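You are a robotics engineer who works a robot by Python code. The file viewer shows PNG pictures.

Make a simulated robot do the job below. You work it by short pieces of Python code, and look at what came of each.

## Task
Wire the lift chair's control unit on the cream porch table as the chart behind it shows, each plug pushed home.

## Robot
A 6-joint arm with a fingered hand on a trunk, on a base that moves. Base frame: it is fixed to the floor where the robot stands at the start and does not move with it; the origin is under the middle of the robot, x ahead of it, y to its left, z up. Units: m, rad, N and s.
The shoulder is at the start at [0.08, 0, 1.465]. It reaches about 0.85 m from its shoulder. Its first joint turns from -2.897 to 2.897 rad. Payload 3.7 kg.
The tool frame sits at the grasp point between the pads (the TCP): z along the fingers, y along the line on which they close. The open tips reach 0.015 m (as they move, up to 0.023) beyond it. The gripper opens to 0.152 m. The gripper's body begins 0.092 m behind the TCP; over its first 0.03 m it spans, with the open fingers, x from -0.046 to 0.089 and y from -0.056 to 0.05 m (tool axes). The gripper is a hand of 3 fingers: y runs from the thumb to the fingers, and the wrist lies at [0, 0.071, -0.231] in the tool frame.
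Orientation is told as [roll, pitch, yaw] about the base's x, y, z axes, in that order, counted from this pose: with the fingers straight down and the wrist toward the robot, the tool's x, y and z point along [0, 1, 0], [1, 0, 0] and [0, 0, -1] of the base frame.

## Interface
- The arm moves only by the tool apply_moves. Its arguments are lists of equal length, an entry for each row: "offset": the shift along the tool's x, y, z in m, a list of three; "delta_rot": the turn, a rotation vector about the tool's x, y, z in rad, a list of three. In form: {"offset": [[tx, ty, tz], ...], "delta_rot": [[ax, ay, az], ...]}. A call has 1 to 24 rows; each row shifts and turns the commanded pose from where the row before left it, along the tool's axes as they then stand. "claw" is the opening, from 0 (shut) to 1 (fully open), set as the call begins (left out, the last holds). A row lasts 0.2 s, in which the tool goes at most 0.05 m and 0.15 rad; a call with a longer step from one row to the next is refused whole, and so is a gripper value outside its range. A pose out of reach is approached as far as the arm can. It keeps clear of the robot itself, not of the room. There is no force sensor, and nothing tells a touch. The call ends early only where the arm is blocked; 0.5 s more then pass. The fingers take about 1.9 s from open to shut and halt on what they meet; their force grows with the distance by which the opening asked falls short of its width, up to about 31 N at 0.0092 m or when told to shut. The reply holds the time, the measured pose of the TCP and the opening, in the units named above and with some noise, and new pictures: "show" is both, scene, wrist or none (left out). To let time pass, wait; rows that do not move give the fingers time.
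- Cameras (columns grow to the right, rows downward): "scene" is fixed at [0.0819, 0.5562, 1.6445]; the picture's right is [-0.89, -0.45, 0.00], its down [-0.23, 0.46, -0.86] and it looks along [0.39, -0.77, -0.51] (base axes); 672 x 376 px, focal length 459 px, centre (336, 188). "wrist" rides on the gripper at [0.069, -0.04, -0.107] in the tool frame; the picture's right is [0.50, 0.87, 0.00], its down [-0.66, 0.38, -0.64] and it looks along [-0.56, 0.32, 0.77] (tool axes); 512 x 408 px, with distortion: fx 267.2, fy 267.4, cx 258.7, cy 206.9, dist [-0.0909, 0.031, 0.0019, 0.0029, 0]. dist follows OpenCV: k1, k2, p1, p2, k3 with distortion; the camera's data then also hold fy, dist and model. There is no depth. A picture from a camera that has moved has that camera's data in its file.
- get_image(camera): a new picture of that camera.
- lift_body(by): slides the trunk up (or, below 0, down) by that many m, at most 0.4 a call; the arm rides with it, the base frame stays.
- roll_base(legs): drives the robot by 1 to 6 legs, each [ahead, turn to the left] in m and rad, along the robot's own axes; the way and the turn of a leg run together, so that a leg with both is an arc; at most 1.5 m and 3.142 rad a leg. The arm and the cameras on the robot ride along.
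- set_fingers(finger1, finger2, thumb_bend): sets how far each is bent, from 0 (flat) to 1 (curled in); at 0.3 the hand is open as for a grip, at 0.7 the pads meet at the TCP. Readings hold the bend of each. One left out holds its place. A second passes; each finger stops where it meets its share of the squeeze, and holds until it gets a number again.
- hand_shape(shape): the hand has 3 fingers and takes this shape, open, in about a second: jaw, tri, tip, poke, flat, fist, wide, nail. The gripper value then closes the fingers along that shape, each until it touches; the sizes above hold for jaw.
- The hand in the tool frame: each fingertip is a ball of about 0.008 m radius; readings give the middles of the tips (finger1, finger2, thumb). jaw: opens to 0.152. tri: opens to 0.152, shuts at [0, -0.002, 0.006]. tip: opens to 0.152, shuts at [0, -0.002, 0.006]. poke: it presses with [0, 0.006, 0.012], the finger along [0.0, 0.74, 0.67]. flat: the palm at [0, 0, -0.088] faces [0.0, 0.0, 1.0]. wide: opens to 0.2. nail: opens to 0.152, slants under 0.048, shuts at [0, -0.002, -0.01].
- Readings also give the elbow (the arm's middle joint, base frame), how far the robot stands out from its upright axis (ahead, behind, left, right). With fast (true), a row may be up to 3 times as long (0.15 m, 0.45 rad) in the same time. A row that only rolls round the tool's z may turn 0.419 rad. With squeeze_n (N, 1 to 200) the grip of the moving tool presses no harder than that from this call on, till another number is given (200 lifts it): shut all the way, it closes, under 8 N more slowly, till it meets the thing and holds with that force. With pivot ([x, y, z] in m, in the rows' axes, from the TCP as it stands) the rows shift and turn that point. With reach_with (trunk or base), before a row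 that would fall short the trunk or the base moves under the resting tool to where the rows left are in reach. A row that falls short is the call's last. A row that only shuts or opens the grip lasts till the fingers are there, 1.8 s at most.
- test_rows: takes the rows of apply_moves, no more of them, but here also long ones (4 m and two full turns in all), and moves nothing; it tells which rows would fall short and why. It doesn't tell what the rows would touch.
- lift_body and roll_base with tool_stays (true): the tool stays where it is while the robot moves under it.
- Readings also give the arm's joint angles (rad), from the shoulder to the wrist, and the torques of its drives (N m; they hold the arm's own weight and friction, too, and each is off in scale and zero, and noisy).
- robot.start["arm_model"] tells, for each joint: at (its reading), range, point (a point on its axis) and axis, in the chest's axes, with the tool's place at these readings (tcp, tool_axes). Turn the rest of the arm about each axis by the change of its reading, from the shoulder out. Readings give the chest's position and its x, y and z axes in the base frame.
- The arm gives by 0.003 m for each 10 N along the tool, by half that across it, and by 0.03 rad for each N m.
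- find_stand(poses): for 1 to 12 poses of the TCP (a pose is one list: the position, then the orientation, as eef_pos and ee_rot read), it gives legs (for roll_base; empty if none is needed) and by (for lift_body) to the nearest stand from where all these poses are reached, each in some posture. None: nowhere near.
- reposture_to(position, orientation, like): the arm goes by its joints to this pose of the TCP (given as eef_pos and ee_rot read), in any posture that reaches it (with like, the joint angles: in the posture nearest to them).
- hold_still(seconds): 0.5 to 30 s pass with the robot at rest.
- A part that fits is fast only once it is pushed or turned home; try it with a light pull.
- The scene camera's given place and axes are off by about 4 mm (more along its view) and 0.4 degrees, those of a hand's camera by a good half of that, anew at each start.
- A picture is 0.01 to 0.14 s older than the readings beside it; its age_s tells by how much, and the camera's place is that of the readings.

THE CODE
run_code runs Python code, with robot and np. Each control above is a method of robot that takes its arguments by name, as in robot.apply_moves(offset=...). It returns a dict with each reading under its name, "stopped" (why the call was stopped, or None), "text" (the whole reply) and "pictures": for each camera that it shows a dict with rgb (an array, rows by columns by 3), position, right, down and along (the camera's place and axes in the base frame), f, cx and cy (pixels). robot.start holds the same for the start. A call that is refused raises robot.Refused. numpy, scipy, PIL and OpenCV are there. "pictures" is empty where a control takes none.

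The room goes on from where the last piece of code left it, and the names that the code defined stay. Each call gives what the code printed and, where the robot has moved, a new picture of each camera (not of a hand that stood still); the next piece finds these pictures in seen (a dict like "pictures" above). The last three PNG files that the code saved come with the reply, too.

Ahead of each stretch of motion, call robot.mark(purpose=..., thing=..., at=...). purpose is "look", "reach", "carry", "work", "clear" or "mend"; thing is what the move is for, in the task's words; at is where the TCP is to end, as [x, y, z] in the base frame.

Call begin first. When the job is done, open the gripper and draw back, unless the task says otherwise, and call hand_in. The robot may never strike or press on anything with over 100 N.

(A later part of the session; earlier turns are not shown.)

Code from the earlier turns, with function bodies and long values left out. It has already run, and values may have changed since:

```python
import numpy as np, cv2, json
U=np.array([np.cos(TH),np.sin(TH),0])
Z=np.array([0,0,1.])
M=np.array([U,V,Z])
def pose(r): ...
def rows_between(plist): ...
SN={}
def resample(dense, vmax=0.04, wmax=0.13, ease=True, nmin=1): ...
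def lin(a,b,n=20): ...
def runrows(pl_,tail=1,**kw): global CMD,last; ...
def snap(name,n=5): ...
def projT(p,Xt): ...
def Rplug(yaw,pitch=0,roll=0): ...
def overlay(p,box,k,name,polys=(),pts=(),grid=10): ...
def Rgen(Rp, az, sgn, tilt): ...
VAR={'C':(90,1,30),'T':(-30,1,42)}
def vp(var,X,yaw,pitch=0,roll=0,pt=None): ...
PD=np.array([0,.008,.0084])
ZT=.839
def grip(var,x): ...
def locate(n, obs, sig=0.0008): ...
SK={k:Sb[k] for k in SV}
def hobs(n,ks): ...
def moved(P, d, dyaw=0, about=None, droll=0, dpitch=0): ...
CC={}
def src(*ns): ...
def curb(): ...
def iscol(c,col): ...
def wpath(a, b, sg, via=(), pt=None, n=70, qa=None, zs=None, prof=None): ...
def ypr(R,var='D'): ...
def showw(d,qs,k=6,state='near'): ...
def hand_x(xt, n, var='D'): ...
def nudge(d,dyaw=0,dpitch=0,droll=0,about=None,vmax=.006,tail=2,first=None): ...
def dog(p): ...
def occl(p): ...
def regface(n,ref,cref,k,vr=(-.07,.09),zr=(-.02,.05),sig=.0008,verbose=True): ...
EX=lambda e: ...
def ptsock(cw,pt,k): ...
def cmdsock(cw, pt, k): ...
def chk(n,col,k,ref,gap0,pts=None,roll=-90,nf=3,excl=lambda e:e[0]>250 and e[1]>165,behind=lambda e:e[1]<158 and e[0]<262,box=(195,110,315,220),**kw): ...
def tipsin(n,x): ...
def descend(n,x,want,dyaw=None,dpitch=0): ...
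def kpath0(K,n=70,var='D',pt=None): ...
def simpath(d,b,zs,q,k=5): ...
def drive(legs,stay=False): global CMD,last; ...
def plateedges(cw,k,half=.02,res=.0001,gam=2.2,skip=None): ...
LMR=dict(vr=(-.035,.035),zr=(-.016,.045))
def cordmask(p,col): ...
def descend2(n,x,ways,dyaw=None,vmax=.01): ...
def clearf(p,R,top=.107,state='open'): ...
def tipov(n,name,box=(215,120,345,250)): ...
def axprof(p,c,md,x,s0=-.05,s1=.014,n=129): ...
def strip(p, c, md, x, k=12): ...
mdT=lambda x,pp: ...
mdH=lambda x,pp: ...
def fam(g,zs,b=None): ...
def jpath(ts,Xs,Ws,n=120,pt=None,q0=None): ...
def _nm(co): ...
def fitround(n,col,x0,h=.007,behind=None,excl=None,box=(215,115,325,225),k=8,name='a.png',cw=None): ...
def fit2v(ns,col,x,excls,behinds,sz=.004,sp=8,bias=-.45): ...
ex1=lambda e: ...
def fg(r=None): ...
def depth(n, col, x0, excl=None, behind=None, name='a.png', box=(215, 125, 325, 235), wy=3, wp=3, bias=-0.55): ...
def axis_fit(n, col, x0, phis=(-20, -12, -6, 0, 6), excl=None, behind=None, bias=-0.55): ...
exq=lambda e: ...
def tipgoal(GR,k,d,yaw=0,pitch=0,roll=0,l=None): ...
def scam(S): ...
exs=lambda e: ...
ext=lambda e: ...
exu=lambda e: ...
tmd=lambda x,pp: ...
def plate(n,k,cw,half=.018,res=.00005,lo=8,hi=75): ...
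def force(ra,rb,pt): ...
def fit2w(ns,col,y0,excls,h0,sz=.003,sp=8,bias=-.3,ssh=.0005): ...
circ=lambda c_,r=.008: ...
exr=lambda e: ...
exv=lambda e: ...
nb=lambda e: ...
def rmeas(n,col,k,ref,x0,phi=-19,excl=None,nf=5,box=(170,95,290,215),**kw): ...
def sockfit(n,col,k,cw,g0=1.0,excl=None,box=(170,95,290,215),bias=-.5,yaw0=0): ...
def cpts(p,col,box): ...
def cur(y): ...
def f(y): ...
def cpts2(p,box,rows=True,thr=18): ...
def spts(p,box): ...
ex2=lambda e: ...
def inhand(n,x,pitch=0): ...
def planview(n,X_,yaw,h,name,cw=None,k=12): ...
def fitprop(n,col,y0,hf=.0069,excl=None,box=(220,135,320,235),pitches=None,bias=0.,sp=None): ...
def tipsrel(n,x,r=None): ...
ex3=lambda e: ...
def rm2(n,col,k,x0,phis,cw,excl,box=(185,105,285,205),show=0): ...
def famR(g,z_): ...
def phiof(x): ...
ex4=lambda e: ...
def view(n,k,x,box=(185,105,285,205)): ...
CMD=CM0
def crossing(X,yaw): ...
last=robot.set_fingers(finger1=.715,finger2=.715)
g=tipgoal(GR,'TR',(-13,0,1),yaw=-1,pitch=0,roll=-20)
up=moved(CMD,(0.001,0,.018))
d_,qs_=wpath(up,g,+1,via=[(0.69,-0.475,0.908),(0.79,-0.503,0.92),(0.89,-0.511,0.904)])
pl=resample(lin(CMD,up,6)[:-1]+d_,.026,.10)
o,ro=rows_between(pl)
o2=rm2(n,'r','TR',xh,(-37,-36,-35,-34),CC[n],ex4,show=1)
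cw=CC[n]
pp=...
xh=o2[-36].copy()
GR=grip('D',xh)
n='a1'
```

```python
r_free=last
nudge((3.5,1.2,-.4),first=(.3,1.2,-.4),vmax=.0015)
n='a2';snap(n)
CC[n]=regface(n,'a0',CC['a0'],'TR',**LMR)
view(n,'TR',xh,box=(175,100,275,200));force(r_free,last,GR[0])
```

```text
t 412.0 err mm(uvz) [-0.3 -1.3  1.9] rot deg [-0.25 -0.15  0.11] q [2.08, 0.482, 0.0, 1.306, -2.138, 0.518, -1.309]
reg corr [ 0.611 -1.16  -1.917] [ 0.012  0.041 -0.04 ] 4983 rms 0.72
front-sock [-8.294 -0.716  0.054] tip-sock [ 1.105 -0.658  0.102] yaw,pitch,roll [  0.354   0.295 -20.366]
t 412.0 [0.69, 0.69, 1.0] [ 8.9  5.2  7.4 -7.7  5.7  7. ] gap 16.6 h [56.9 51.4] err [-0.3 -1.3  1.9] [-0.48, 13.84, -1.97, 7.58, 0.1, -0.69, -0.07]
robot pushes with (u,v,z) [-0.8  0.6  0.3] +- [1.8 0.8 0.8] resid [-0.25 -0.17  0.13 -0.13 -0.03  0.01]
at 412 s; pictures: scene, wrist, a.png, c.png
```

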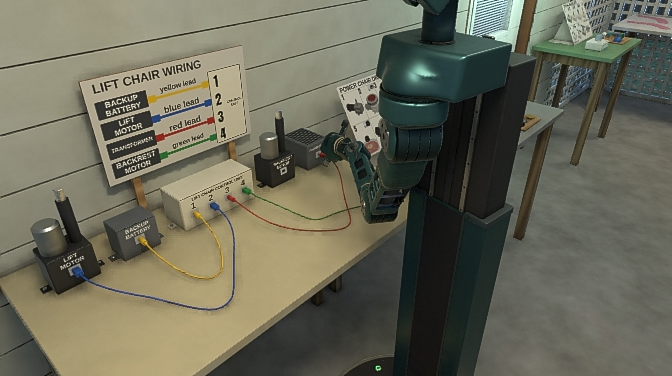

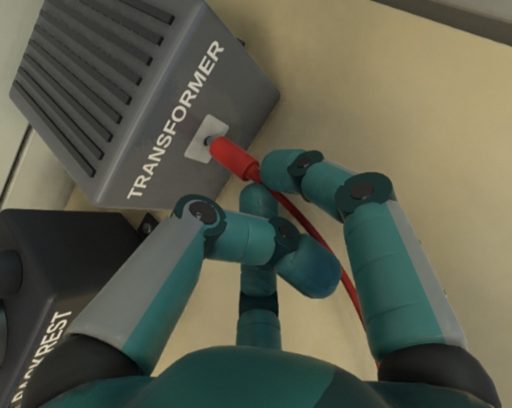

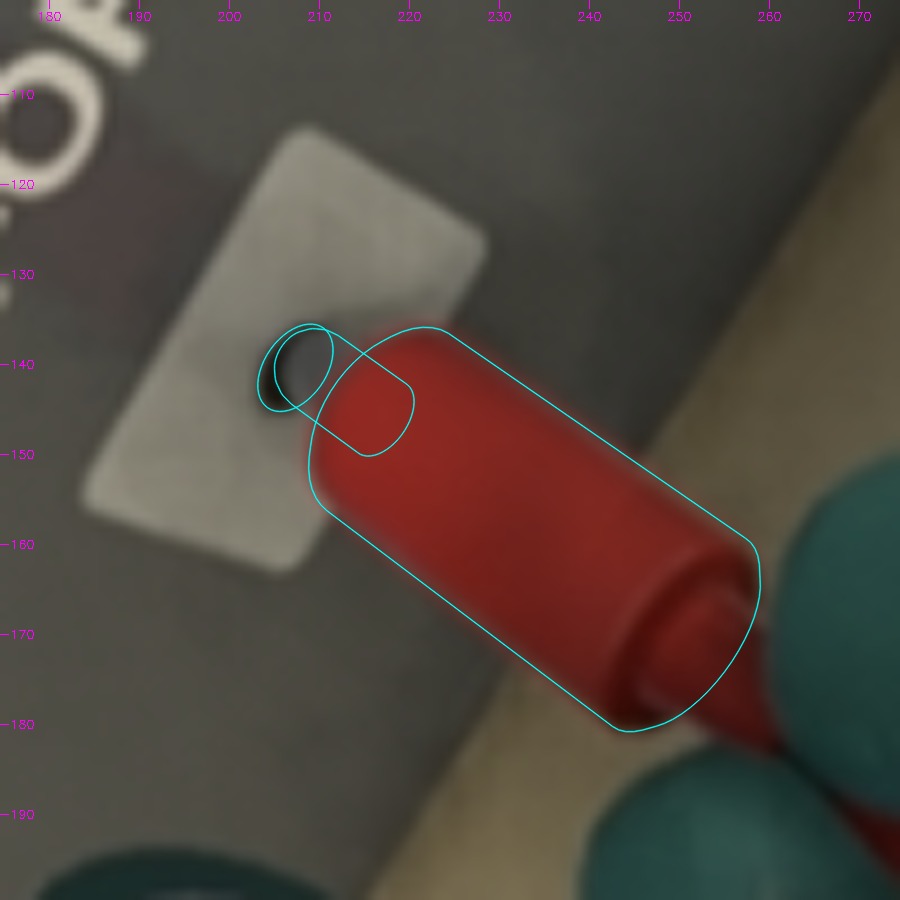

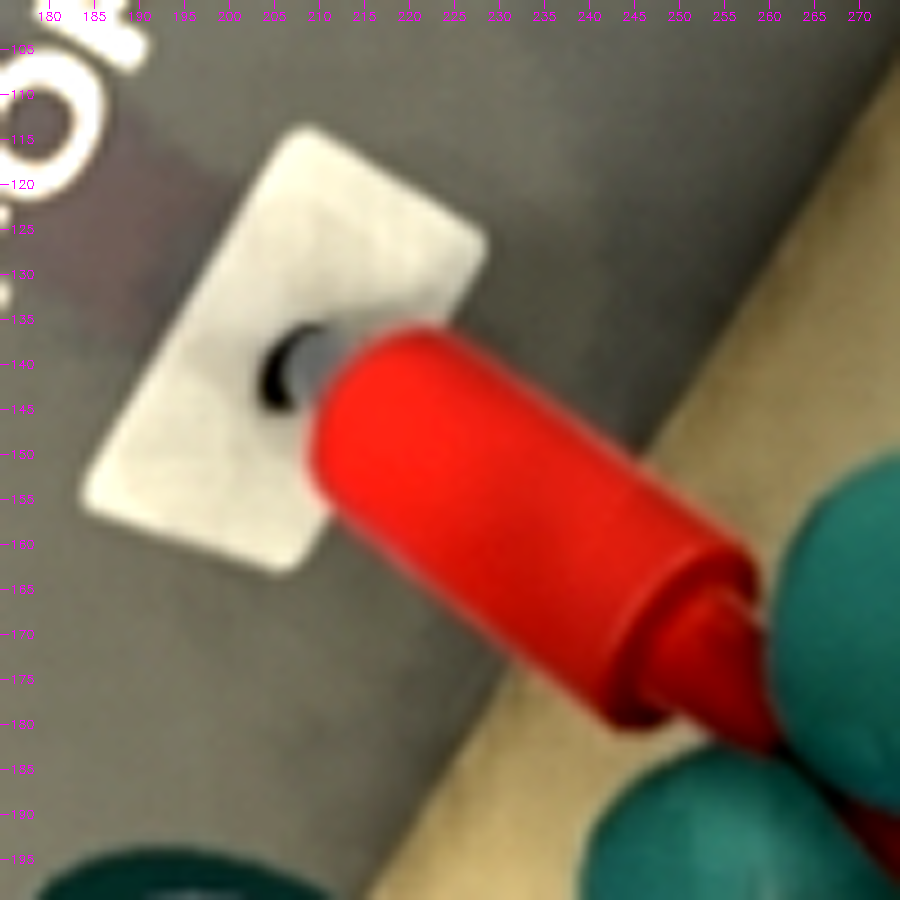

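```python
nudge((7,.6,0),first=(1,.6,0),vmax=.002)
n='a3';snap(n)
CC[n]=regface(n,'a0',CC['a0'],'TR',**LMR)
view(n,'TR',xh,box=(175,100,275,200));force(r_free,last,GR[0])
xs=sockfit(n,'r','TR',CC[n],5,excl=ex4,bias=-.2)
```

```text
t 413.3 err mm(uvz) [-2.  -1.8  2.4] rot deg [-0.25 -0.15 -0.01] q [2.073, 0.492, 0.0, 1.285, -2.14, 0.506, -1.311]
reg corr [-0.603 -0.35  -1.953] [-0.001  0.023 -0.009] 4668 rms 0.37
front-sock [-4.299 -0.221  0.027] tip-sock [ 5.101 -0.179  0.071] yaw,pitch,roll [  0.255   0.269 -20.331]
t 413.3 [0.69, 0.69, 1.0] [ 8.9  5.2  7.4 -8.1  5.3  5.4] gap 17.1 h [57.4 53.1] err [-2.  -1.8  2.4] [-2.16, 15.44, -1.94, 7.84, 0.41, -0.64, 0.05]
robot pushes with (u,v,z) [4.3 0.5 0.1] +- [1.8 0.8 0.8] resid [-0.2   0.05  0.13 -0.21 -0.02  0.04]
front-sock [-5.25  0.1  -0.02] yaw,pitch [ 0.5 -0.2] 83
tips [[-47.4, -7.7, 4.6], [-45.6, 8.8, 0.2], [-94.3, 16.5, 18.3]]
at 413 s; pictures: scene, wrist, c.png, a.png
```

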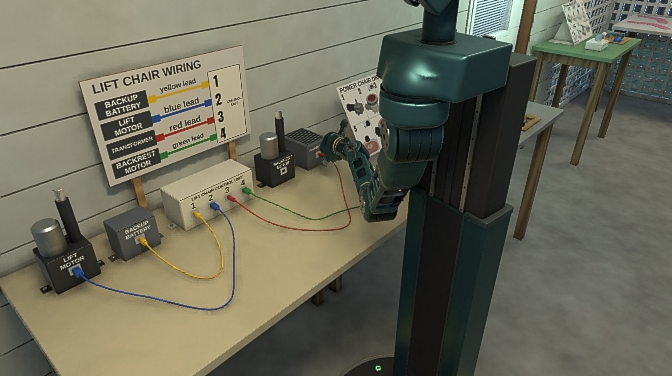

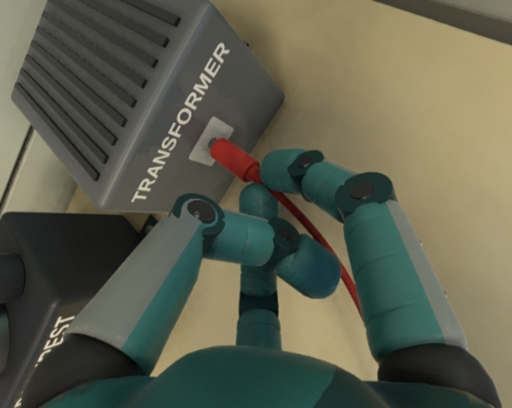

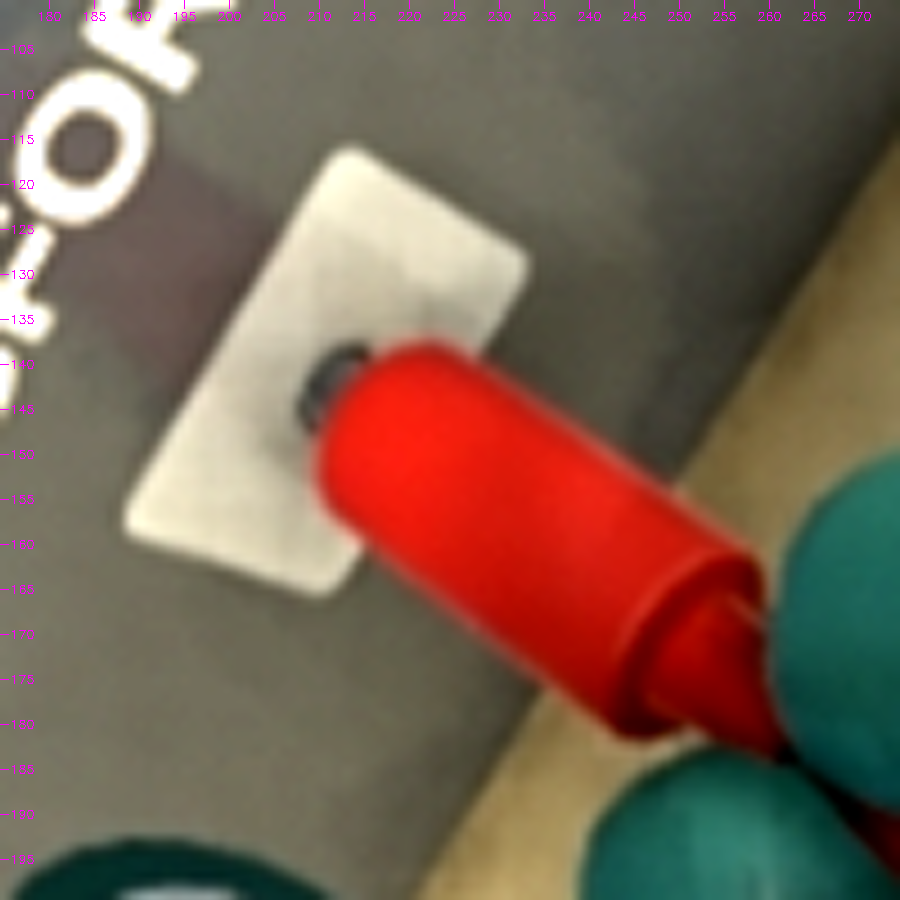

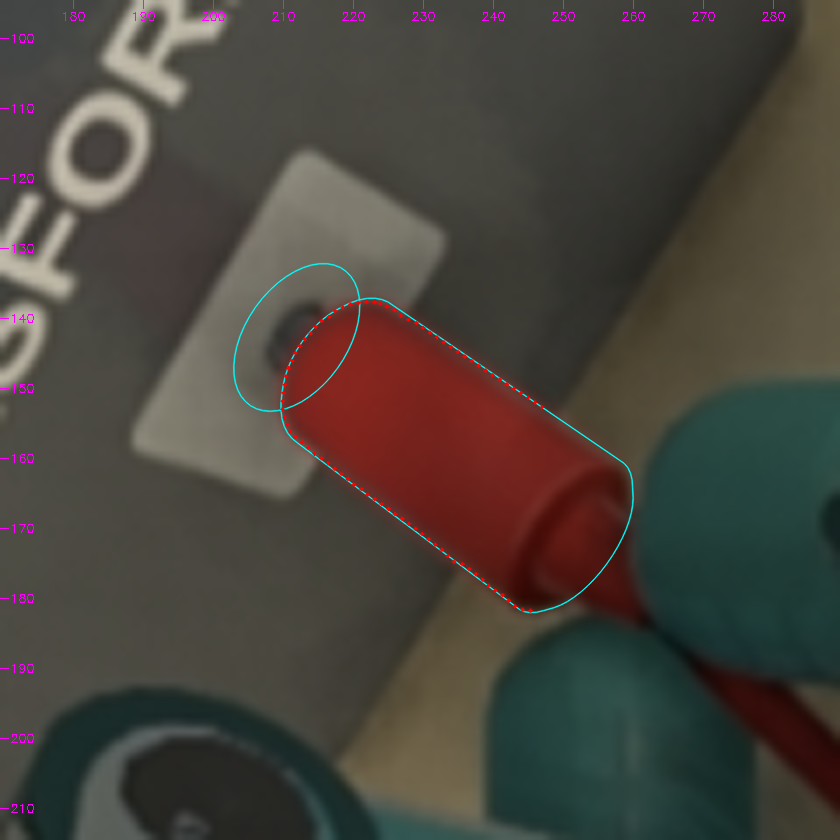

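```python
nudge((12,0,0),vmax=.003)
n='a4';snap(n)
CC[n]=regface(n,'a0',CC['a0'],'TR',**LMR)
fg();force(r_free,last,GR[0])
xs=sockfit(n,'r','TR',CC[n],1,excl=lambda e:e[0]>250 and e[1]>155,bias=-.2)
```

```text
t 414.8 err mm(uvz) [-3.9 -1.  -0.5] rot deg [ 0.16 -0.04 -0.14] q [2.056, 0.524, 0.0, 1.227, -2.121, 0.478, -1.332]
reg corr [ 0.39  -0.181 -1.898] [-0.011  0.005 -0.002] 4147 rms 0.48
t 414.8 [0.68, 0.7, 1.0] [10.1  6.1  7.5 -8.1  5.3  5.4] gap 18.3 h [54.2 50.2] err [-3.9 -1.  -0.5] [-3.05, 17.04, -1.93, 8.65, 0.59, -0.74, 0.06]
robot pushes with (u,v,z) [6.8 0.4 1.1] +- [1.9 0.8 0.9] resid [-0.26  0.11  0.17 -0.29  0.01  0.03]
front-sock [-0.75  0.32 -0.13] yaw,pitch [-0.8  0.3] 80
tips [[-37.1, -7.0, 2.4], [-34.5, 10.7, -1.6], [-83.8, 17.8, 15.7]]
at 415 s; pictures: scene, wrist, a.png
```

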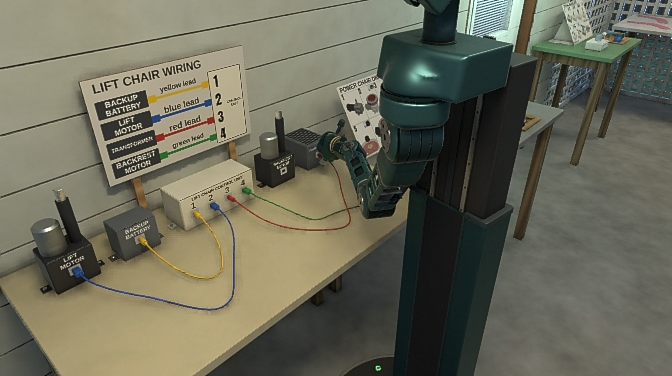

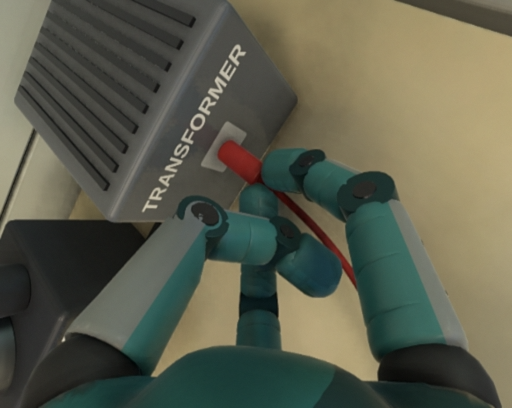

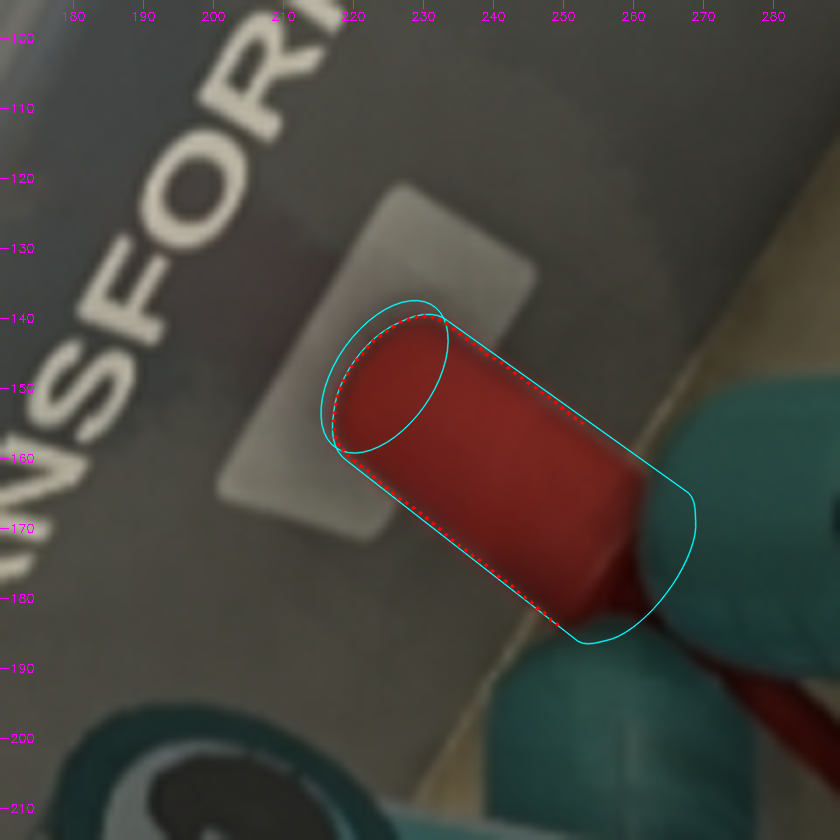

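```python
nudge((4.5,0,0),vmax=.0025)
n='a5';snap(n)
CC[n]=regface(n,'a0',CC['a0'],'TR',**LMR)
fg();force(r_free,last,GR[0])
xs=sockfit(n,'r','TR',CC[n],1,excl=lambda e:e[0]>250 and e[1]>155,bias=-.2)
```

```text
t 416.0 err mm(uvz) [-6.9 -2.3 -0.1] rot deg [ 0.17  0.2  -0.1 ] q [2.054, 0.536, 0.0, 1.204, -2.114, 0.473, -1.34]
reg corr [ 0.249  0.079 -1.075] [ 0.006  0.002 -0.01 ] 3854 rms 0.5
t 416.0 [0.69, 0.69, 1.0] [ 9.2  4.7  5.3 -8.4  4.5  5.9] gap 17.6 h [56.7 50.7] err [-6.9 -2.3 -0.1] [-4.5, 19.27, -1.93, 8.16, 1.03, -0.93, 0.02]
robot pushes with (u,v,z) [17.4 -2.8 -1.7] +- [1.9 0.8 0.9] resid [ 0.1   0.32 -0.03 -0.07  0.05  0.01]
front-sock [ 0.58  0.14 -0.12] yaw,pitch [1.  0.2] 74
tips [[-35.4, -6.8, 5.0], [-31.6, 9.3, -1.0], [-82.7, 16.9, 17.6]]
at 416 s; pictures: scene, wrist, a.png
```

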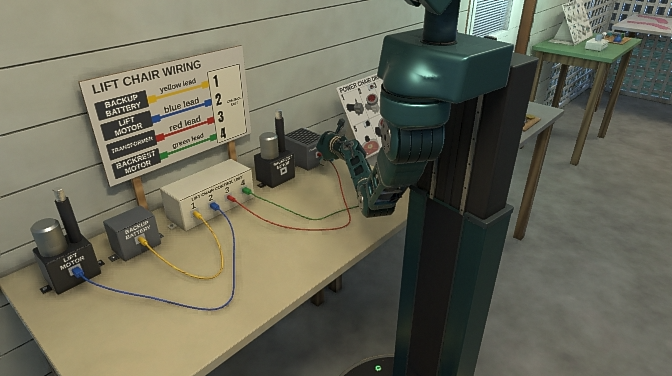

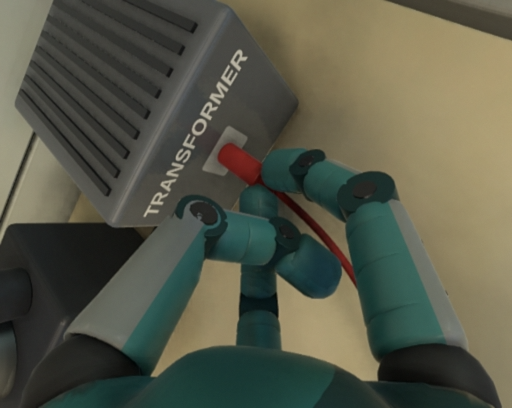

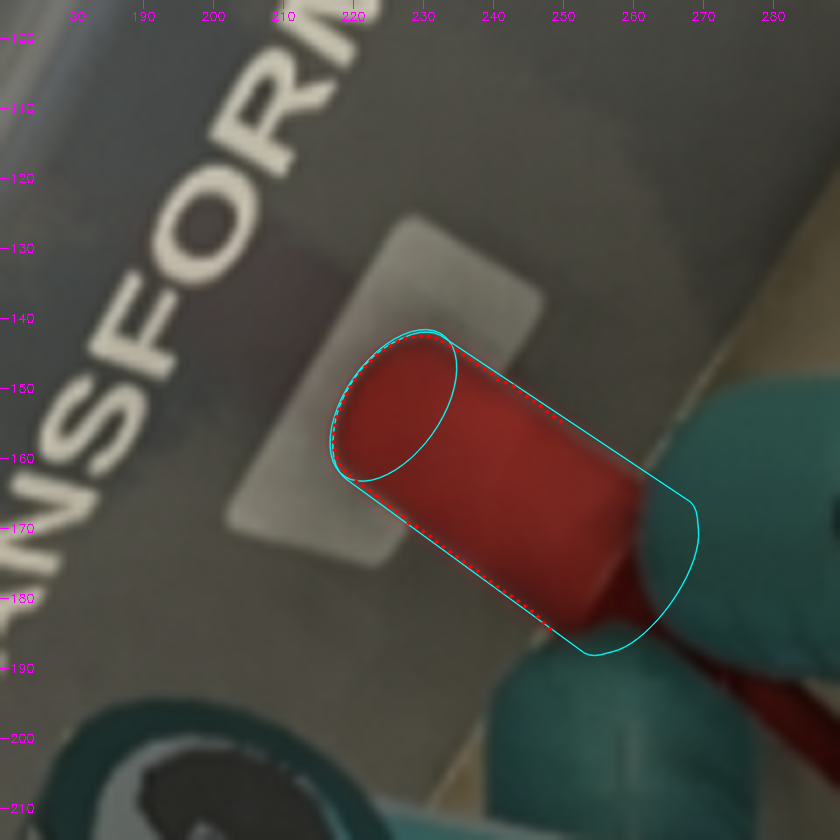

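```python
robot.mark(purpose='work',thing="light pull on the red plug in the TRANSFORMER socket",at=[float(v) for v in CMD[0]-U*.013])
nudge((-13,0,0),vmax=.004)
n='a6';snap(n)
CC[n]=regface(n,'a0',CC['a0'],'TR',**LMR)
fg();force(r_free,last,GR[0])
xs=sockfit(n,'r','TR',CC[n],0,excl=lambda e:e[0]>248 and e[1]>155,bias=-.2)
```

```text
t 417.4 err mm(uvz) [-0.5 -1.4  0.7] rot deg [ 0.1  -0.27 -0.04] q [2.068, 0.508, 0.0, 1.255, -2.117, 0.494, -1.33]
reg corr [ 0.403 -0.91  -1.484] [-0.018  0.011 -0.012] 4317 rms 0.41
t 417.4 [0.71, 0.7, 1.0] [ 5.9  3.2  5.7 -8.2  3.8  4.9] gap 14.1 h [57.2 52.7] err [-0.5 -1.4  0.7] [0.63, 13.15, -1.93, 6.07, -0.19, -0.53, -0.12]
robot pushes with (u,v,z) [ 0.2 -1.  -2.6] +- [1.8 0.8 0.8] resid [ 0.23  0.52 -0.08 -0.05  0.08  0.02]
front-sock [ 0.11  0.07 -0.16] yaw,pitch [2.  0.6] 85
tips [[-39.8, -4.1, 5.7], [-38.2, 9.2, 1.3], [-89.2, 17.0, 19.9]]
at 417 s; pictures: scene, wrist, a.png
```

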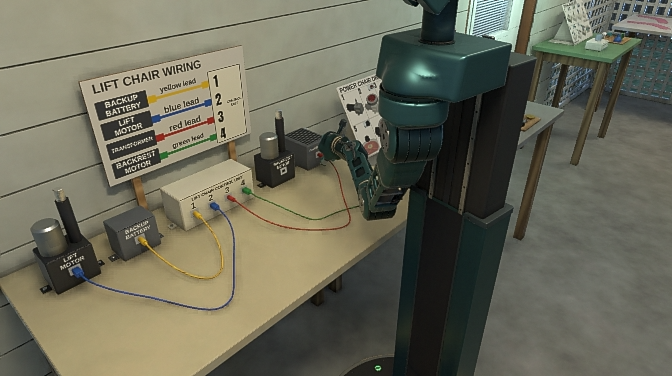

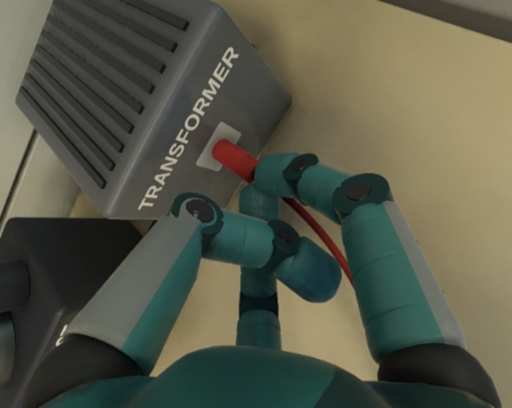

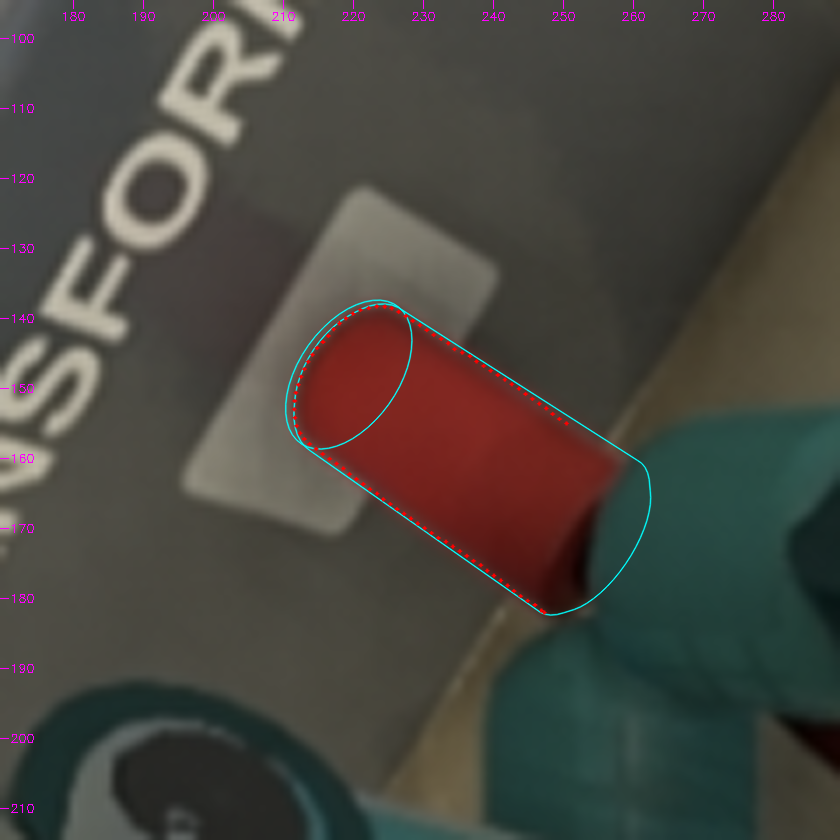

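```python
nudge((-4,0,0),vmax=.004,tail=1)
fg();force(r_free,last,GR[0])
robot.mark(purpose='clear',thing="red plug in the TRANSFORMER socket",at=[float(v) for v in CMD[0]])
last=robot.set_fingers(finger1=.625,finger2=.625)
n='a7';snap(n)
CC[n]=regface(n,'a0',CC['a0'],'TR',**LMR)
fg()
xs=sockfit(n,'r','TR',CC[n],0,excl=lambda e:e[0]>240 and e[1]>150,bias=-.2)
```

```text
t 418.5 err mm(uvz) [-0.9 -2.1  0.1] rot deg [ 0.09 -0.16 -0.04] q [2.073, 0.497, 0.0, 1.271, -2.121, 0.503, -1.323]
t 418.5 [0.72, 0.71, 1.0] [ 3.5  2.6  4.2 -6.9  3.7  5.8] gap 10.6 h [57.2 52. ] err [-0.9 -2.1  0.1] [-0.34, 14.49, -1.95, 6.87, 0.02, -0.75, -0.15]
robot pushes with (u,v,z) [ 3.1 -1.5 -1.7] +- [1.8 0.8 0.8] resid [ 0.01  0.26  0.03 -0.09  0.06 -0.  ]
reg corr [ 0.525 -0.9   -0.463] [-0.024  0.    -0.004] 4557 rms 0.44
t 419.8 [0.62, 0.62, 1.0] [ 19.8  10.3   6.3 -19.9  11.5   5.3] gap 39.7 h [55.3 42.3] err [-0.5 -2.3 -0.5] [-0.59, 13.99, -1.93, 7.41, 0.09, -0.65, -0.07]
front-sock [-0.08  0.03 -0.09] yaw,pitch [2.3 0.3] 80
tips [[-51.4, -18.6, 4.0], [-45.5, 18.5, -9.0], [-92.0, 15.1, 16.6]]
at 420 s; pictures: scene, wrist, a.png
```

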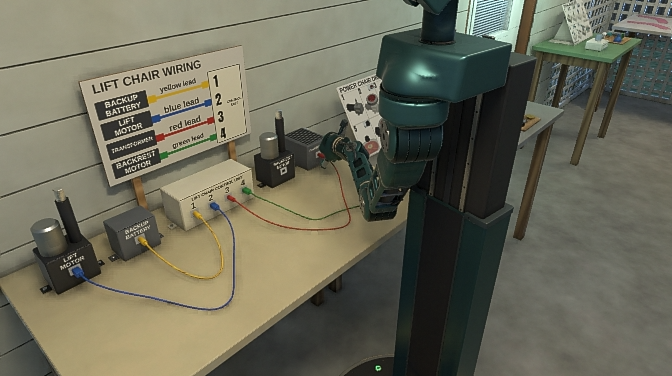

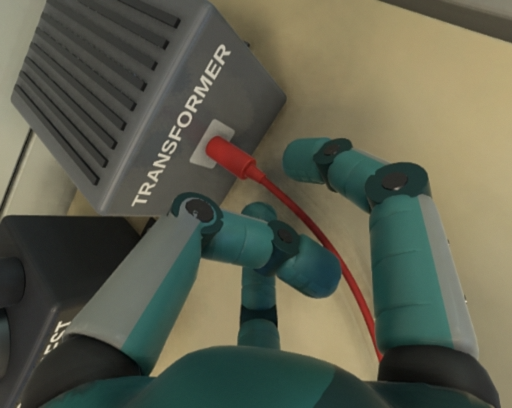

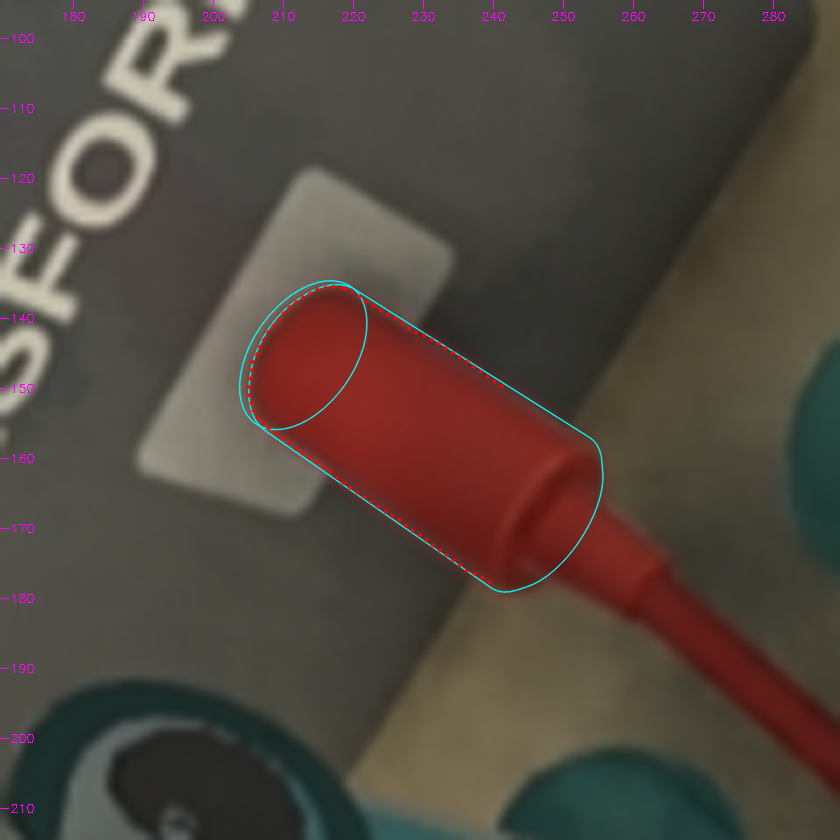

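```python
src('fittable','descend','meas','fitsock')
for k in SN:
    r=SN[k]['r']
    if 'eef_pos' in r:
        p,R=pose(r);y=ypr(R)
        if abs(y[2])>60: print(k,r['t'],np.round(M@(p+R@PD),3),y,r['bend'],np.round(np.array(r['joint angles'])[[0,1,3,4,5,6]],2),round(r['chest position'][2],2))
```

```text
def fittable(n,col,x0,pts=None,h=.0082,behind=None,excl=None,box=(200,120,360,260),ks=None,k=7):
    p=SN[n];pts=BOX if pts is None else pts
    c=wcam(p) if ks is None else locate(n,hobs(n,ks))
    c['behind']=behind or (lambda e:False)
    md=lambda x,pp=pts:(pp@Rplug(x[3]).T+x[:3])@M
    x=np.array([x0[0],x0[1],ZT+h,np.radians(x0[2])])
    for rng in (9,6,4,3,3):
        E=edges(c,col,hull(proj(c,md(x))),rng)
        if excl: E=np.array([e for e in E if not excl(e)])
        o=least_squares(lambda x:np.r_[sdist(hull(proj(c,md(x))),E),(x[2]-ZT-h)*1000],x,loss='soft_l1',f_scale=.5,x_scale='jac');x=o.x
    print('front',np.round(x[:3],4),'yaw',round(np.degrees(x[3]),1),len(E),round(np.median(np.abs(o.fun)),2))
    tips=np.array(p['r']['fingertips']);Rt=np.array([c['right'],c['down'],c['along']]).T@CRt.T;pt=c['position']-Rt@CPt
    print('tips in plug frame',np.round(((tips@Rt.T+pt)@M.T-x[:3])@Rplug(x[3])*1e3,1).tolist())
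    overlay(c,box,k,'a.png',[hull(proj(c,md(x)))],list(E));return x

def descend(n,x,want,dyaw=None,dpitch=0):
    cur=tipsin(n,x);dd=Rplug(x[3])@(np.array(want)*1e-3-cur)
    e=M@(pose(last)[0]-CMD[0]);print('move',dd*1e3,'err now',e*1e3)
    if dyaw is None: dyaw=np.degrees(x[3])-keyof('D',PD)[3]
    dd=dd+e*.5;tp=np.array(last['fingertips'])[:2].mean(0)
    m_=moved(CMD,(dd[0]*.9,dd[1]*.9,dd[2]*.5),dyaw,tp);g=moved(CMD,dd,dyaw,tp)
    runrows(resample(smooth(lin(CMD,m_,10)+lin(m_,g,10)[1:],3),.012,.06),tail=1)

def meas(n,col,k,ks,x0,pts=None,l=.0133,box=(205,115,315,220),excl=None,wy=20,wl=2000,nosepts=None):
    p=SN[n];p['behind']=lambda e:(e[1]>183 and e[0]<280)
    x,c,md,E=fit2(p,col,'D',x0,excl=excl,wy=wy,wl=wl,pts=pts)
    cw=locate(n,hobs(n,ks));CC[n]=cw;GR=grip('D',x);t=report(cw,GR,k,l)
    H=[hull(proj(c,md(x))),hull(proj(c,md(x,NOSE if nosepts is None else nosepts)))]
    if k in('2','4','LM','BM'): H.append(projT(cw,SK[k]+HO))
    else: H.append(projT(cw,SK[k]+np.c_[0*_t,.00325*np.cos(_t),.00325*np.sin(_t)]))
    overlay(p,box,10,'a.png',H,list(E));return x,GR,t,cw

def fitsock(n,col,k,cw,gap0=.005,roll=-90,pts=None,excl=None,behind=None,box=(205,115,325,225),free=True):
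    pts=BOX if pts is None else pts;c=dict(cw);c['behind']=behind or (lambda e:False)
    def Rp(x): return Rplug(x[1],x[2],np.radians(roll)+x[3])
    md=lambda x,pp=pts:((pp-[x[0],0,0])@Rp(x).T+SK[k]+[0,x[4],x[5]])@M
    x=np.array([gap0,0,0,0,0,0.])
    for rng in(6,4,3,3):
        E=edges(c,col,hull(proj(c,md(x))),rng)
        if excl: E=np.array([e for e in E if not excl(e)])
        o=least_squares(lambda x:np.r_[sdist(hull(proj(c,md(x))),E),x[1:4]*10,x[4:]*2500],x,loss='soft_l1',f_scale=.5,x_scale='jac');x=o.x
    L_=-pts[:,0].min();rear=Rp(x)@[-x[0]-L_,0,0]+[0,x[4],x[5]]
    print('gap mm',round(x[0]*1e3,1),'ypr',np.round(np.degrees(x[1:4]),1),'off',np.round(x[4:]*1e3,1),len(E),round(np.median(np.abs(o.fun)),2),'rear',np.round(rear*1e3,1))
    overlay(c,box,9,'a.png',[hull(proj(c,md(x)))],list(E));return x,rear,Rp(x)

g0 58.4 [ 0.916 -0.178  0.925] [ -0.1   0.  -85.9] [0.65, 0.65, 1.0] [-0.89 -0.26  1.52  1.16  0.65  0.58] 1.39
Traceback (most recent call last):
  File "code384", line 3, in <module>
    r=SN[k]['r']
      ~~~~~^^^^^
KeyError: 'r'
at 420 s; pictures: none, as the robot has not moved
```

```python
print('pick')
for z_ in(1.23,1.27,1.31,1.35):
  for yaw in(-129,-120):
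    for pitch in(0,5,9):
        a_=Rplug(np.radians(-129))[:,0];X=np.array([.648,-.489,ZT+.0095])-a_*.0205
        g=vp('D',X,yaw,pitch,0,pt=PD);print(z_,yaw,pitch,fam(g,z_))
print('sock')
for z_ in(1.23,1.27,1.31,1.35):
  for roll in(-91,89):
    for pitch in(0,5,9):
        Rr=Rplug(0,0,np.radians(roll))@Rplug(0,np.radians(pitch),0)
        R=M.T@Rgen(Rr,*VAR['D']);g=(M.T@np.array([.98,-.3424,.889])-R@PD,R);print(z_,roll,pitch,ypr(R),fam(g,z_))
```

```text
pick
1.23 -129 0 ['L+-0.95 [1.82 0.42 1.54 1.67 1.91 1.23]', 'R- 0.10 [ 1.82  0.42  1.54 -1.48 -1.91 -1.91]']
1.23 -129 5 ['L+-0.94 [1.8  0.42 1.47 1.59 1.9  1.28]', 'R- 0.10 [ 1.8   0.42  1.47 -1.55 -1.9  -1.87]']
1.23 -129 9 ['L+-0.94 [1.78 0.42 1.41 1.54 1.9  1.31]', 'R- 0.10 [ 1.78  0.42  1.41 -1.6  -1.9  -1.83]']
1.23 -120 0 ['L+-0.83 [1.81 0.33 1.68 1.7  1.79 1.16]', 'R- 0.22 [ 1.81  0.33  1.68 -1.44 -1.79 -1.98]']
1.23 -120 5 ['L+-0.81 [1.78 0.32 1.62 1.62 1.77 1.21]', 'R- 0.23 [ 1.78  0.32  1.62 -1.52 -1.77 -1.93]']
1.23 -120 9 ['L+-0.81 [1.76 0.32 1.57 1.56 1.77 1.26]', 'R- 0.24 [ 1.76  0.32  1.57 -1.58 -1.77 -1.89]']
1.27 -129 0 ['L+-0.93 [1.82 0.4  1.42 1.71 1.89 1.38]', 'R- 0.12 [ 1.82  0.4   1.42 -1.43 -1.89 -1.76]']
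1.27 -129 5 ['L+-0.94 [1.8  0.4  1.34 1.64 1.9  1.43]', 'R- 0.11 [ 1.8   0.4   1.34 -1.5  -1.9  -1.71]']
1.27 -129 9 ['L+-0.94 [1.78 0.41 1.27 1.59 1.9  1.47]', 'R- 0.10 [ 1.78  0.41  1.27 -1.55 -1.9  -1.67]']
1.27 -120 0 ['L+-0.80 [1.81 0.3  1.56 1.73 1.76 1.3 ]', 'R- 0.24 [ 1.81  0.3   1.56 -1.41 -1.76 -1.84]']
1.27 -120 5 ['L+-0.81 [1.78 0.3  1.5  1.65 1.77 1.36]', 'R- 0.24 [ 1.78  0.3   1.5  -1.49 -1.77 -1.78]']
1.27 -120 9 ['L+-0.81 [1.76 0.31 1.44 1.59 1.77 1.4 ]', 'R- 0.24 [ 1.76  0.31  1.44 -1.55 -1.77 -1.74]']
1.31 -129 0 ['L+-0.91 [1.82 0.39 1.28 1.76 1.87 1.53]', 'R- 0.14 [ 1.82  0.39  1.28 -1.38 -1.87 -1.61]']
1.31 -129 5 ['L+-0.92 [1.8  0.41 1.18 1.69 1.88 1.59]', 'R- 0.13 [ 1.8   0.41  1.18 -1.45 -1.88 -1.55]']
1.31 -129 9 ['L+-0.94 [1.78 0.43 1.09 1.64 1.9  1.64]', 'R- 0.11 [ 1.78  0.43  1.09 -1.5  -1.9  -1.5 ]']
1.31 -120 0 ['L+-0.78 [1.81 0.29 1.43 1.76 1.74 1.45]', 'R- 0.27 [ 1.81  0.29  1.43 -1.38 -1.74 -1.69]']
1.31 -120 5 ['L+-0.79 [1.78 0.3  1.35 1.68 1.75 1.51]', 'R- 0.26 [ 1.78  0.3   1.35 -1.46 -1.75 -1.63]']
1.31 -120 9 ['L+-0.80 [1.76 0.31 1.28 1.62 1.76 1.56]', 'R- 0.24 [ 1.76  0.31  1.28 -1.52 -1.76 -1.58]']
1.35 -129 0 ['L+-0.87 [1.82 0.41 1.1  1.81 1.83 1.7 ]', 'R- 0.18 [ 1.82  0.41  1.1  -1.34 -1.83 -1.44]']
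1.35 -129 5 ['L+-0.89 [1.8  0.44 0.97 1.75 1.85 1.77]', 'R- 0.15 [ 1.8   0.44  0.97 -1.4  -1.85 -1.37]']
1.35 -129 9 ['L+-0.92 [1.78 0.47 0.85 1.71 1.88 1.84]', 'R- 0.13 [ 1.78  0.47  0.85 -1.44 -1.88 -1.3 ]']
1.35 -120 0 ['L+-0.75 [1.81 0.3  1.26 1.78 1.71 1.6 ]', 'R- 0.30 [ 1.81  0.3   1.26 -1.36 -1.71 -1.54]']
1.35 -120 5 ['L+-0.77 [1.78 0.32 1.17 1.71 1.73 1.67]', 'R- 0.28 [ 1.78  0.32  1.17 -1.43 -1.73 -1.47]']
1.35 -120 9 ['L+-0.79 [1.76 0.34 1.08 1.65 1.75 1.73]', 'R- 0.25 [ 1.76  0.34  1.08 -1.49 -1.75 -1.41]']
sock
1.23 -91 0 [  0.  -0. -91.] ['L+ 0.84 [ 1.52  0.29  1.31  1.82  0.12 -0.27]', 'L- 0.13 [ 1.52  0.29  1.31 -1.32 -0.12  2.87]']
1.23 -91 5 [  5.   -0.1 -91. ] ['R+ 0.17 [ 1.57  0.26  1.36 -2.69  0.05 -2.04]', 'L- 1.01 [ 1.57  0.26  1.36  0.45 -0.05  1.1 ]']
1.23 -91 9 [  9.   -0.2 -91. ] ['R+ 0.25 [ 1.61  0.24  1.39 -1.98  0.15 -2.75]', 'L- 1.09 [ 1.61  0.24  1.39  1.17 -0.15  0.39]']
1.23 89 0 [ 0. -0. 89.] []
1.23 89 5 [-5.   0.1 89. ] ['R+ 0.10 [ 2.13  0.74  0.53 -1.31  0.86 -0.42]', 'L- 0.23 [ 2.13  0.74  0.53  1.84 -0.86  2.73]']
1.23 89 9 [-9.   0.2 89. ] ['R+ 0.20 [ 2.11  0.63  0.75 -1.37  0.76 -0.3 ]', 'L- 0.16 [ 2.11  0.63  0.75  1.77 -0.76  2.85]']
1.27 -91 0 [  0.  -0. -91.] ['L+ 0.78 [1.52 0.32 1.12 0.69 0.18 0.87]', 'R- 0.41 [ 1.52  0.32  1.12 -2.45 -0.18 -2.27]']
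1.27 -91 5 [  5.   -0.1 -91. ] ['L+ 0.84 [ 1.57  0.28  1.18 -0.2   0.12  1.75]', 'L--0.08 [ 1.57  0.28  1.18  2.95 -0.12 -1.39]']
1.27 -91 9 [  9.   -0.2 -91. ] ['L+ 0.54 [ 1.61  0.26  1.21 -0.92  0.17  2.46]', 'L- 0.64 [ 1.61  0.26  1.21  2.22 -0.17 -0.68]']
1.27 89 0 [ 0. -0. 89.] []
1.27 89 5 [-5.   0.1 89. ] []
1.27 89 9 [-9.   0.2 89. ] []
1.31 -91 0 [  0.  -0. -91.] ['L+ 0.56 [1.52 0.38 0.86 0.33 0.36 1.24]', 'R- 0.05 [ 1.52  0.38  0.86 -2.81 -0.36 -1.9 ]']
1.31 -91 5 [  5.   -0.1 -91. ] ['L+ 0.63 [ 1.57  0.33  0.93 -0.08  0.31  1.63]', 'L--0.20 [ 1.57  0.33  0.93  3.07 -0.31 -1.52]']
1.31 -91 9 [  9.   -0.2 -91. ] ['L+ 0.64 [ 1.61  0.31  0.97 -0.44  0.32  1.98]', 'L- 0.16 [ 1.61  0.31  0.97  2.7  -0.32 -1.16]']
1.31 89 0 [ 0. -0. 89.] []
1.31 89 5 [-5.   0.1 89. ] []
1.31 89 9 [-9.   0.2 89. ] []
1.35 -91 0 [  0.  -0. -91.] []
1.35 -91 5 [  5.   -0.1 -91. ] ['L+ 0.21 [ 1.57  0.47  0.51 -0.04  0.59  1.59]', 'L--0.24 [ 1.57  0.47  0.51  3.1  -0.59 -1.55]']
1.35 -91 9 [  9.   -0.2 -91. ] ['L+ 0.30 [ 1.61  0.42  0.6  -0.25  0.56  1.77]', 'L--0.02 [ 1.61  0.42  0.6   2.89 -0.56 -1.37]']
1.35 89 0 [ 0. -0. 89.] []
1.35 89 5 [-5.   0.1 89. ] []
1.35 89 9 [-9.   0.2 89. ] []
at 420 s; pictures: none, as the robot has not moved
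```

```python
a_=Rplug(np.radians(-129))[:,0];Xg=np.array([.648,-.489,ZT+.0095])-a_*.0205
st=(CMD[0]+Z*.04,CMD[1])
gh=vp('D',(Xg[0]+.002,Xg[1]+.002,.880),-127,4,0,pt=PD);print(fam(gh,1.31))
d_,qs_=wpath(st,gh,-1,via=[(0.90,-0.505,0.945),(0.78,-0.49,0.945),(0.69,-0.477,0.915)],zs=1.31)
showw(d_,qs_,6,'open')
for p,R in d_[:20:4]: print(clearf(p,R,.095))
# carry plan
for pitch in(4,):
    gp=vp('D',Xg+[0,0,.02],-129,pitch,0,pt=PD)
    Rr=Rplug(0,0,np.radians(-91))@Rplug(0,np.radians(pitch),0);R=M.T@Rgen(Rr,*VAR['D']);gs=(M.T@np.array([.957,-.3384,.892])-R@PD,R)
    d2,qs2=wpath(gp,gs,+1,via=[(0.69,-0.46,0.91),(0.78,-0.41,0.935),(0.88,-0.36,0.915)],zs=1.31,qa=qs_[-1])
    showw(d2,qs2,6,'loaded')
```

```text
['L+-0.91 [1.79 0.38 1.36 1.67 1.87 1.44]', 'R- 0.14 [ 1.79  0.38  1.36 -1.48 -1.87 -1.71]']
margin 0.14
[ 2.07  0.49  1.28 -2.14  0.5  -1.31] [ 0.959 -0.509  0.929] [ -8.9   7.  -19.2] {'f': 67, 'b': 126, 'c': 206, 'w': 155}
[ 2.05  0.35  1.43 -2.08  0.3  -1.34] [ 0.932 -0.508  0.939] [-16.8  15.1 -18.9] {'f': 75, 'b': 125, 'c': 208, 'w': 141}
[ 2.01  0.25  1.53 -2.02  0.09 -1.38] [ 0.905 -0.505  0.945] [-25.3  21.1 -16.6] {'f': 81, 'b': 124, 'c': 205, 'w': 125}
[ 1.97  0.18  1.58 -1.97 -0.12 -1.41] [ 0.877 -0.503  0.945] [-34.4  24.9 -13.1] {'f': 82, 'b': 121, 'c': 197, 'w': 111}
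[ 1.91  0.12  1.63 -1.91 -0.32 -1.45] [ 0.849 -0.499  0.945] [-44.1  27.4  -8.9] {'f': 84, 'b': 120, 'c': 190, 'w': 103}
[ 1.86  0.08  1.66 -1.85 -0.53 -1.48] [ 0.821 -0.496  0.945] [-54.2  28.5  -4.1] {'f': 87, 'b': 120, 'c': 184, 'w': 100}
[ 1.8   0.06  1.7  -1.79 -0.73 -1.51] [ 0.793 -0.492  0.945] [-64.7  28.2   0.9] {'f': 89, 'b': 123, 'c': 179, 'w': 101}
[ 1.76  0.05  1.72 -1.74 -0.94 -1.55] [ 0.766 -0.488  0.944] [-75.5  26.4   5.8] {'f': 85, 'b': 122, 'c': 175, 'w': 107}
[ 1.72  0.06  1.74 -1.68 -1.15 -1.58] [ 0.738 -0.484  0.938] [-86.3  22.7   9.6] {'f': 77, 'b': 119, 'c': 168, 'w': 115}
[ 1.71  0.1   1.73 -1.62 -1.35 -1.62] [ 0.711 -0.48   0.927] [-97.2  17.6  11.7] {'f': 67, 'b': 115, 'c': 160, 'w': 124}
[ 1.72  0.17  1.68 -1.56 -1.56 -1.65] [ 0.688 -0.477  0.914] [-108.4   11.5   11.6] {'f': 56, 'b': 111, 'c': 154, 'w': 135}
[ 1.76  0.29  1.53 -1.5  -1.77 -1.69] [ 0.67  -0.473  0.893] [-120.4    5.6    6.3] {'f': 40, 'b': 102, 'c': 147, 'w': 128}
[ 1.79  0.38  1.36 -1.48 -1.87 -1.71] [ 0.663 -0.471  0.88 ] [-127.    4.    0.] {'f': 30, 'b': 95, 'c': 144, 'w': 119}
{'fing': 38, 'thumb': 49, 'b': 106, 'c': 146, 'w': 130}
{'fing': 53, 'thumb': 69, 'b': 122, 'c': 168, 'w': 147}
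{'fing': 68, 'thumb': 89, 'b': 136, 'c': 189, 'w': 162}
{'fing': 83, 'thumb': 107, 'b': 148, 'c': 209, 'w': 176}
{'fing': 99, 'thumb': 125, 'b': 160, 'c': 227, 'w': 187}
margin 0.12
[ 1.8   0.4   1.28 -1.46 -1.89 -1.65] [ 0.661 -0.473  0.868] [-129.    4.    0.] {'f': 21, 'b': 84, 'c': 132, 'w': 107}
[ 1.78  0.1   1.87 -1.33 -1.7  -1.37] [ 0.677 -0.466  0.897] [-118.6   -5.4   31.8] {'f': 42, 'b': 97, 'c': 109, 'w': 131}
[ 1.8  -0.05  2.04 -1.2  -1.52 -1.09] [ 0.696 -0.457  0.914] [-109.   -10.6   51.3] {'f': 53, 'b': 95, 'c': 82, 'w': 127}
[ 1.82 -0.15  2.09 -1.07 -1.33 -0.82] [ 0.721 -0.443  0.924] [-100.   -16.2   68.9] {'f': 59, 'b': 88, 'c': 53, 'w': 113}
[ 1.85 -0.2   2.07 -0.94 -1.14 -0.54] [ 0.749 -0.427  0.932] [-90.1 -22.6  87.2] {'f': 65, 'b': 80, 'c': 25, 'w': 93}
[ 1.86 -0.21  2.   -0.81 -0.96 -0.27] [ 0.777 -0.412  0.935] [-78.5 -29.2 107.5] {'f': 66, 'b': 66, 'c': 0, 'w': 68}
[ 1.85 -0.19  1.88 -0.68 -0.77  0.01] [ 0.803 -0.397  0.933] [-64.  -34.9 130.8] {'f': 38, 'b': 36, 'c': -18, 'w': 40}
[ 1.81 -0.14  1.74 -0.55 -0.59  0.29] [ 0.83  -0.383  0.928] [-46.2 -37.9 157.5] {'f': 13, 'b': 7, 'c': -23, 'w': 14}
[ 1.75 -0.07  1.59 -0.42 -0.4   0.56] [ 0.858 -0.369  0.921] [ -27.5  -36.2 -174. ] {'f': -2, 'b': -11, 'c': -12, 'w': -4}
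[ 1.69  0.01  1.44 -0.3  -0.22  0.84] [ 0.885 -0.358  0.914] [ -11.8  -29.4 -147. ] {'f': -4, 'b': -13, 'c': 14, 'w': -11}
[ 1.63  0.1   1.29 -0.17 -0.03  1.11] [ 0.914 -0.349  0.906] [  -1.4  -18.9 -123.1] {'f': 7, 'b': -1, 'c': 51, 'w': -7}
[ 1.58  0.19  1.15 -0.04  0.16  1.39] [ 0.942 -0.341  0.897] [   3.5   -6.5 -101.4] {'f': 7, 'b': 3, 'c': 87, 'w': 5}
[1.56 0.24 1.08 0.03 0.25 1.53] [ 0.957 -0.338  0.892] [  4.   -0.1 -91. ] {'f': 5, 'b': 5, 'c': 103, 'w': 7}
at 420 s; pictures: none, as the robot has not moved
```

```python
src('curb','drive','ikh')
b0=curb();print(b0)
def gsock(pitch,u=.975,roll=-91):
    Rr=Rplug(0,0,np.radians(roll))@Rplug(0,np.radians(pitch),0);R=M.T@Rgen(Rr,*VAR['D']);return (M.T@np.array([u,-.3424,.889])-R@PD,R)
```

```text
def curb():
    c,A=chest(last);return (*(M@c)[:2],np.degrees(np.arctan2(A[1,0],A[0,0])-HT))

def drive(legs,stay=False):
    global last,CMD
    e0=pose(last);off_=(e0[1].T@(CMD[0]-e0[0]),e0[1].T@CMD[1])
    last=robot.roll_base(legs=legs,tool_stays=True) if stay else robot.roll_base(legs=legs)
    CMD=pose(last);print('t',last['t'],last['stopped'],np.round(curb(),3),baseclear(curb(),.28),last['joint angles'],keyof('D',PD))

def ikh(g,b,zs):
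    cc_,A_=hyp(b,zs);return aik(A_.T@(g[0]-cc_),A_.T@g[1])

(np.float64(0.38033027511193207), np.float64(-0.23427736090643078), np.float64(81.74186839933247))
at 420 s; pictures: none, as the robot has not moved
```

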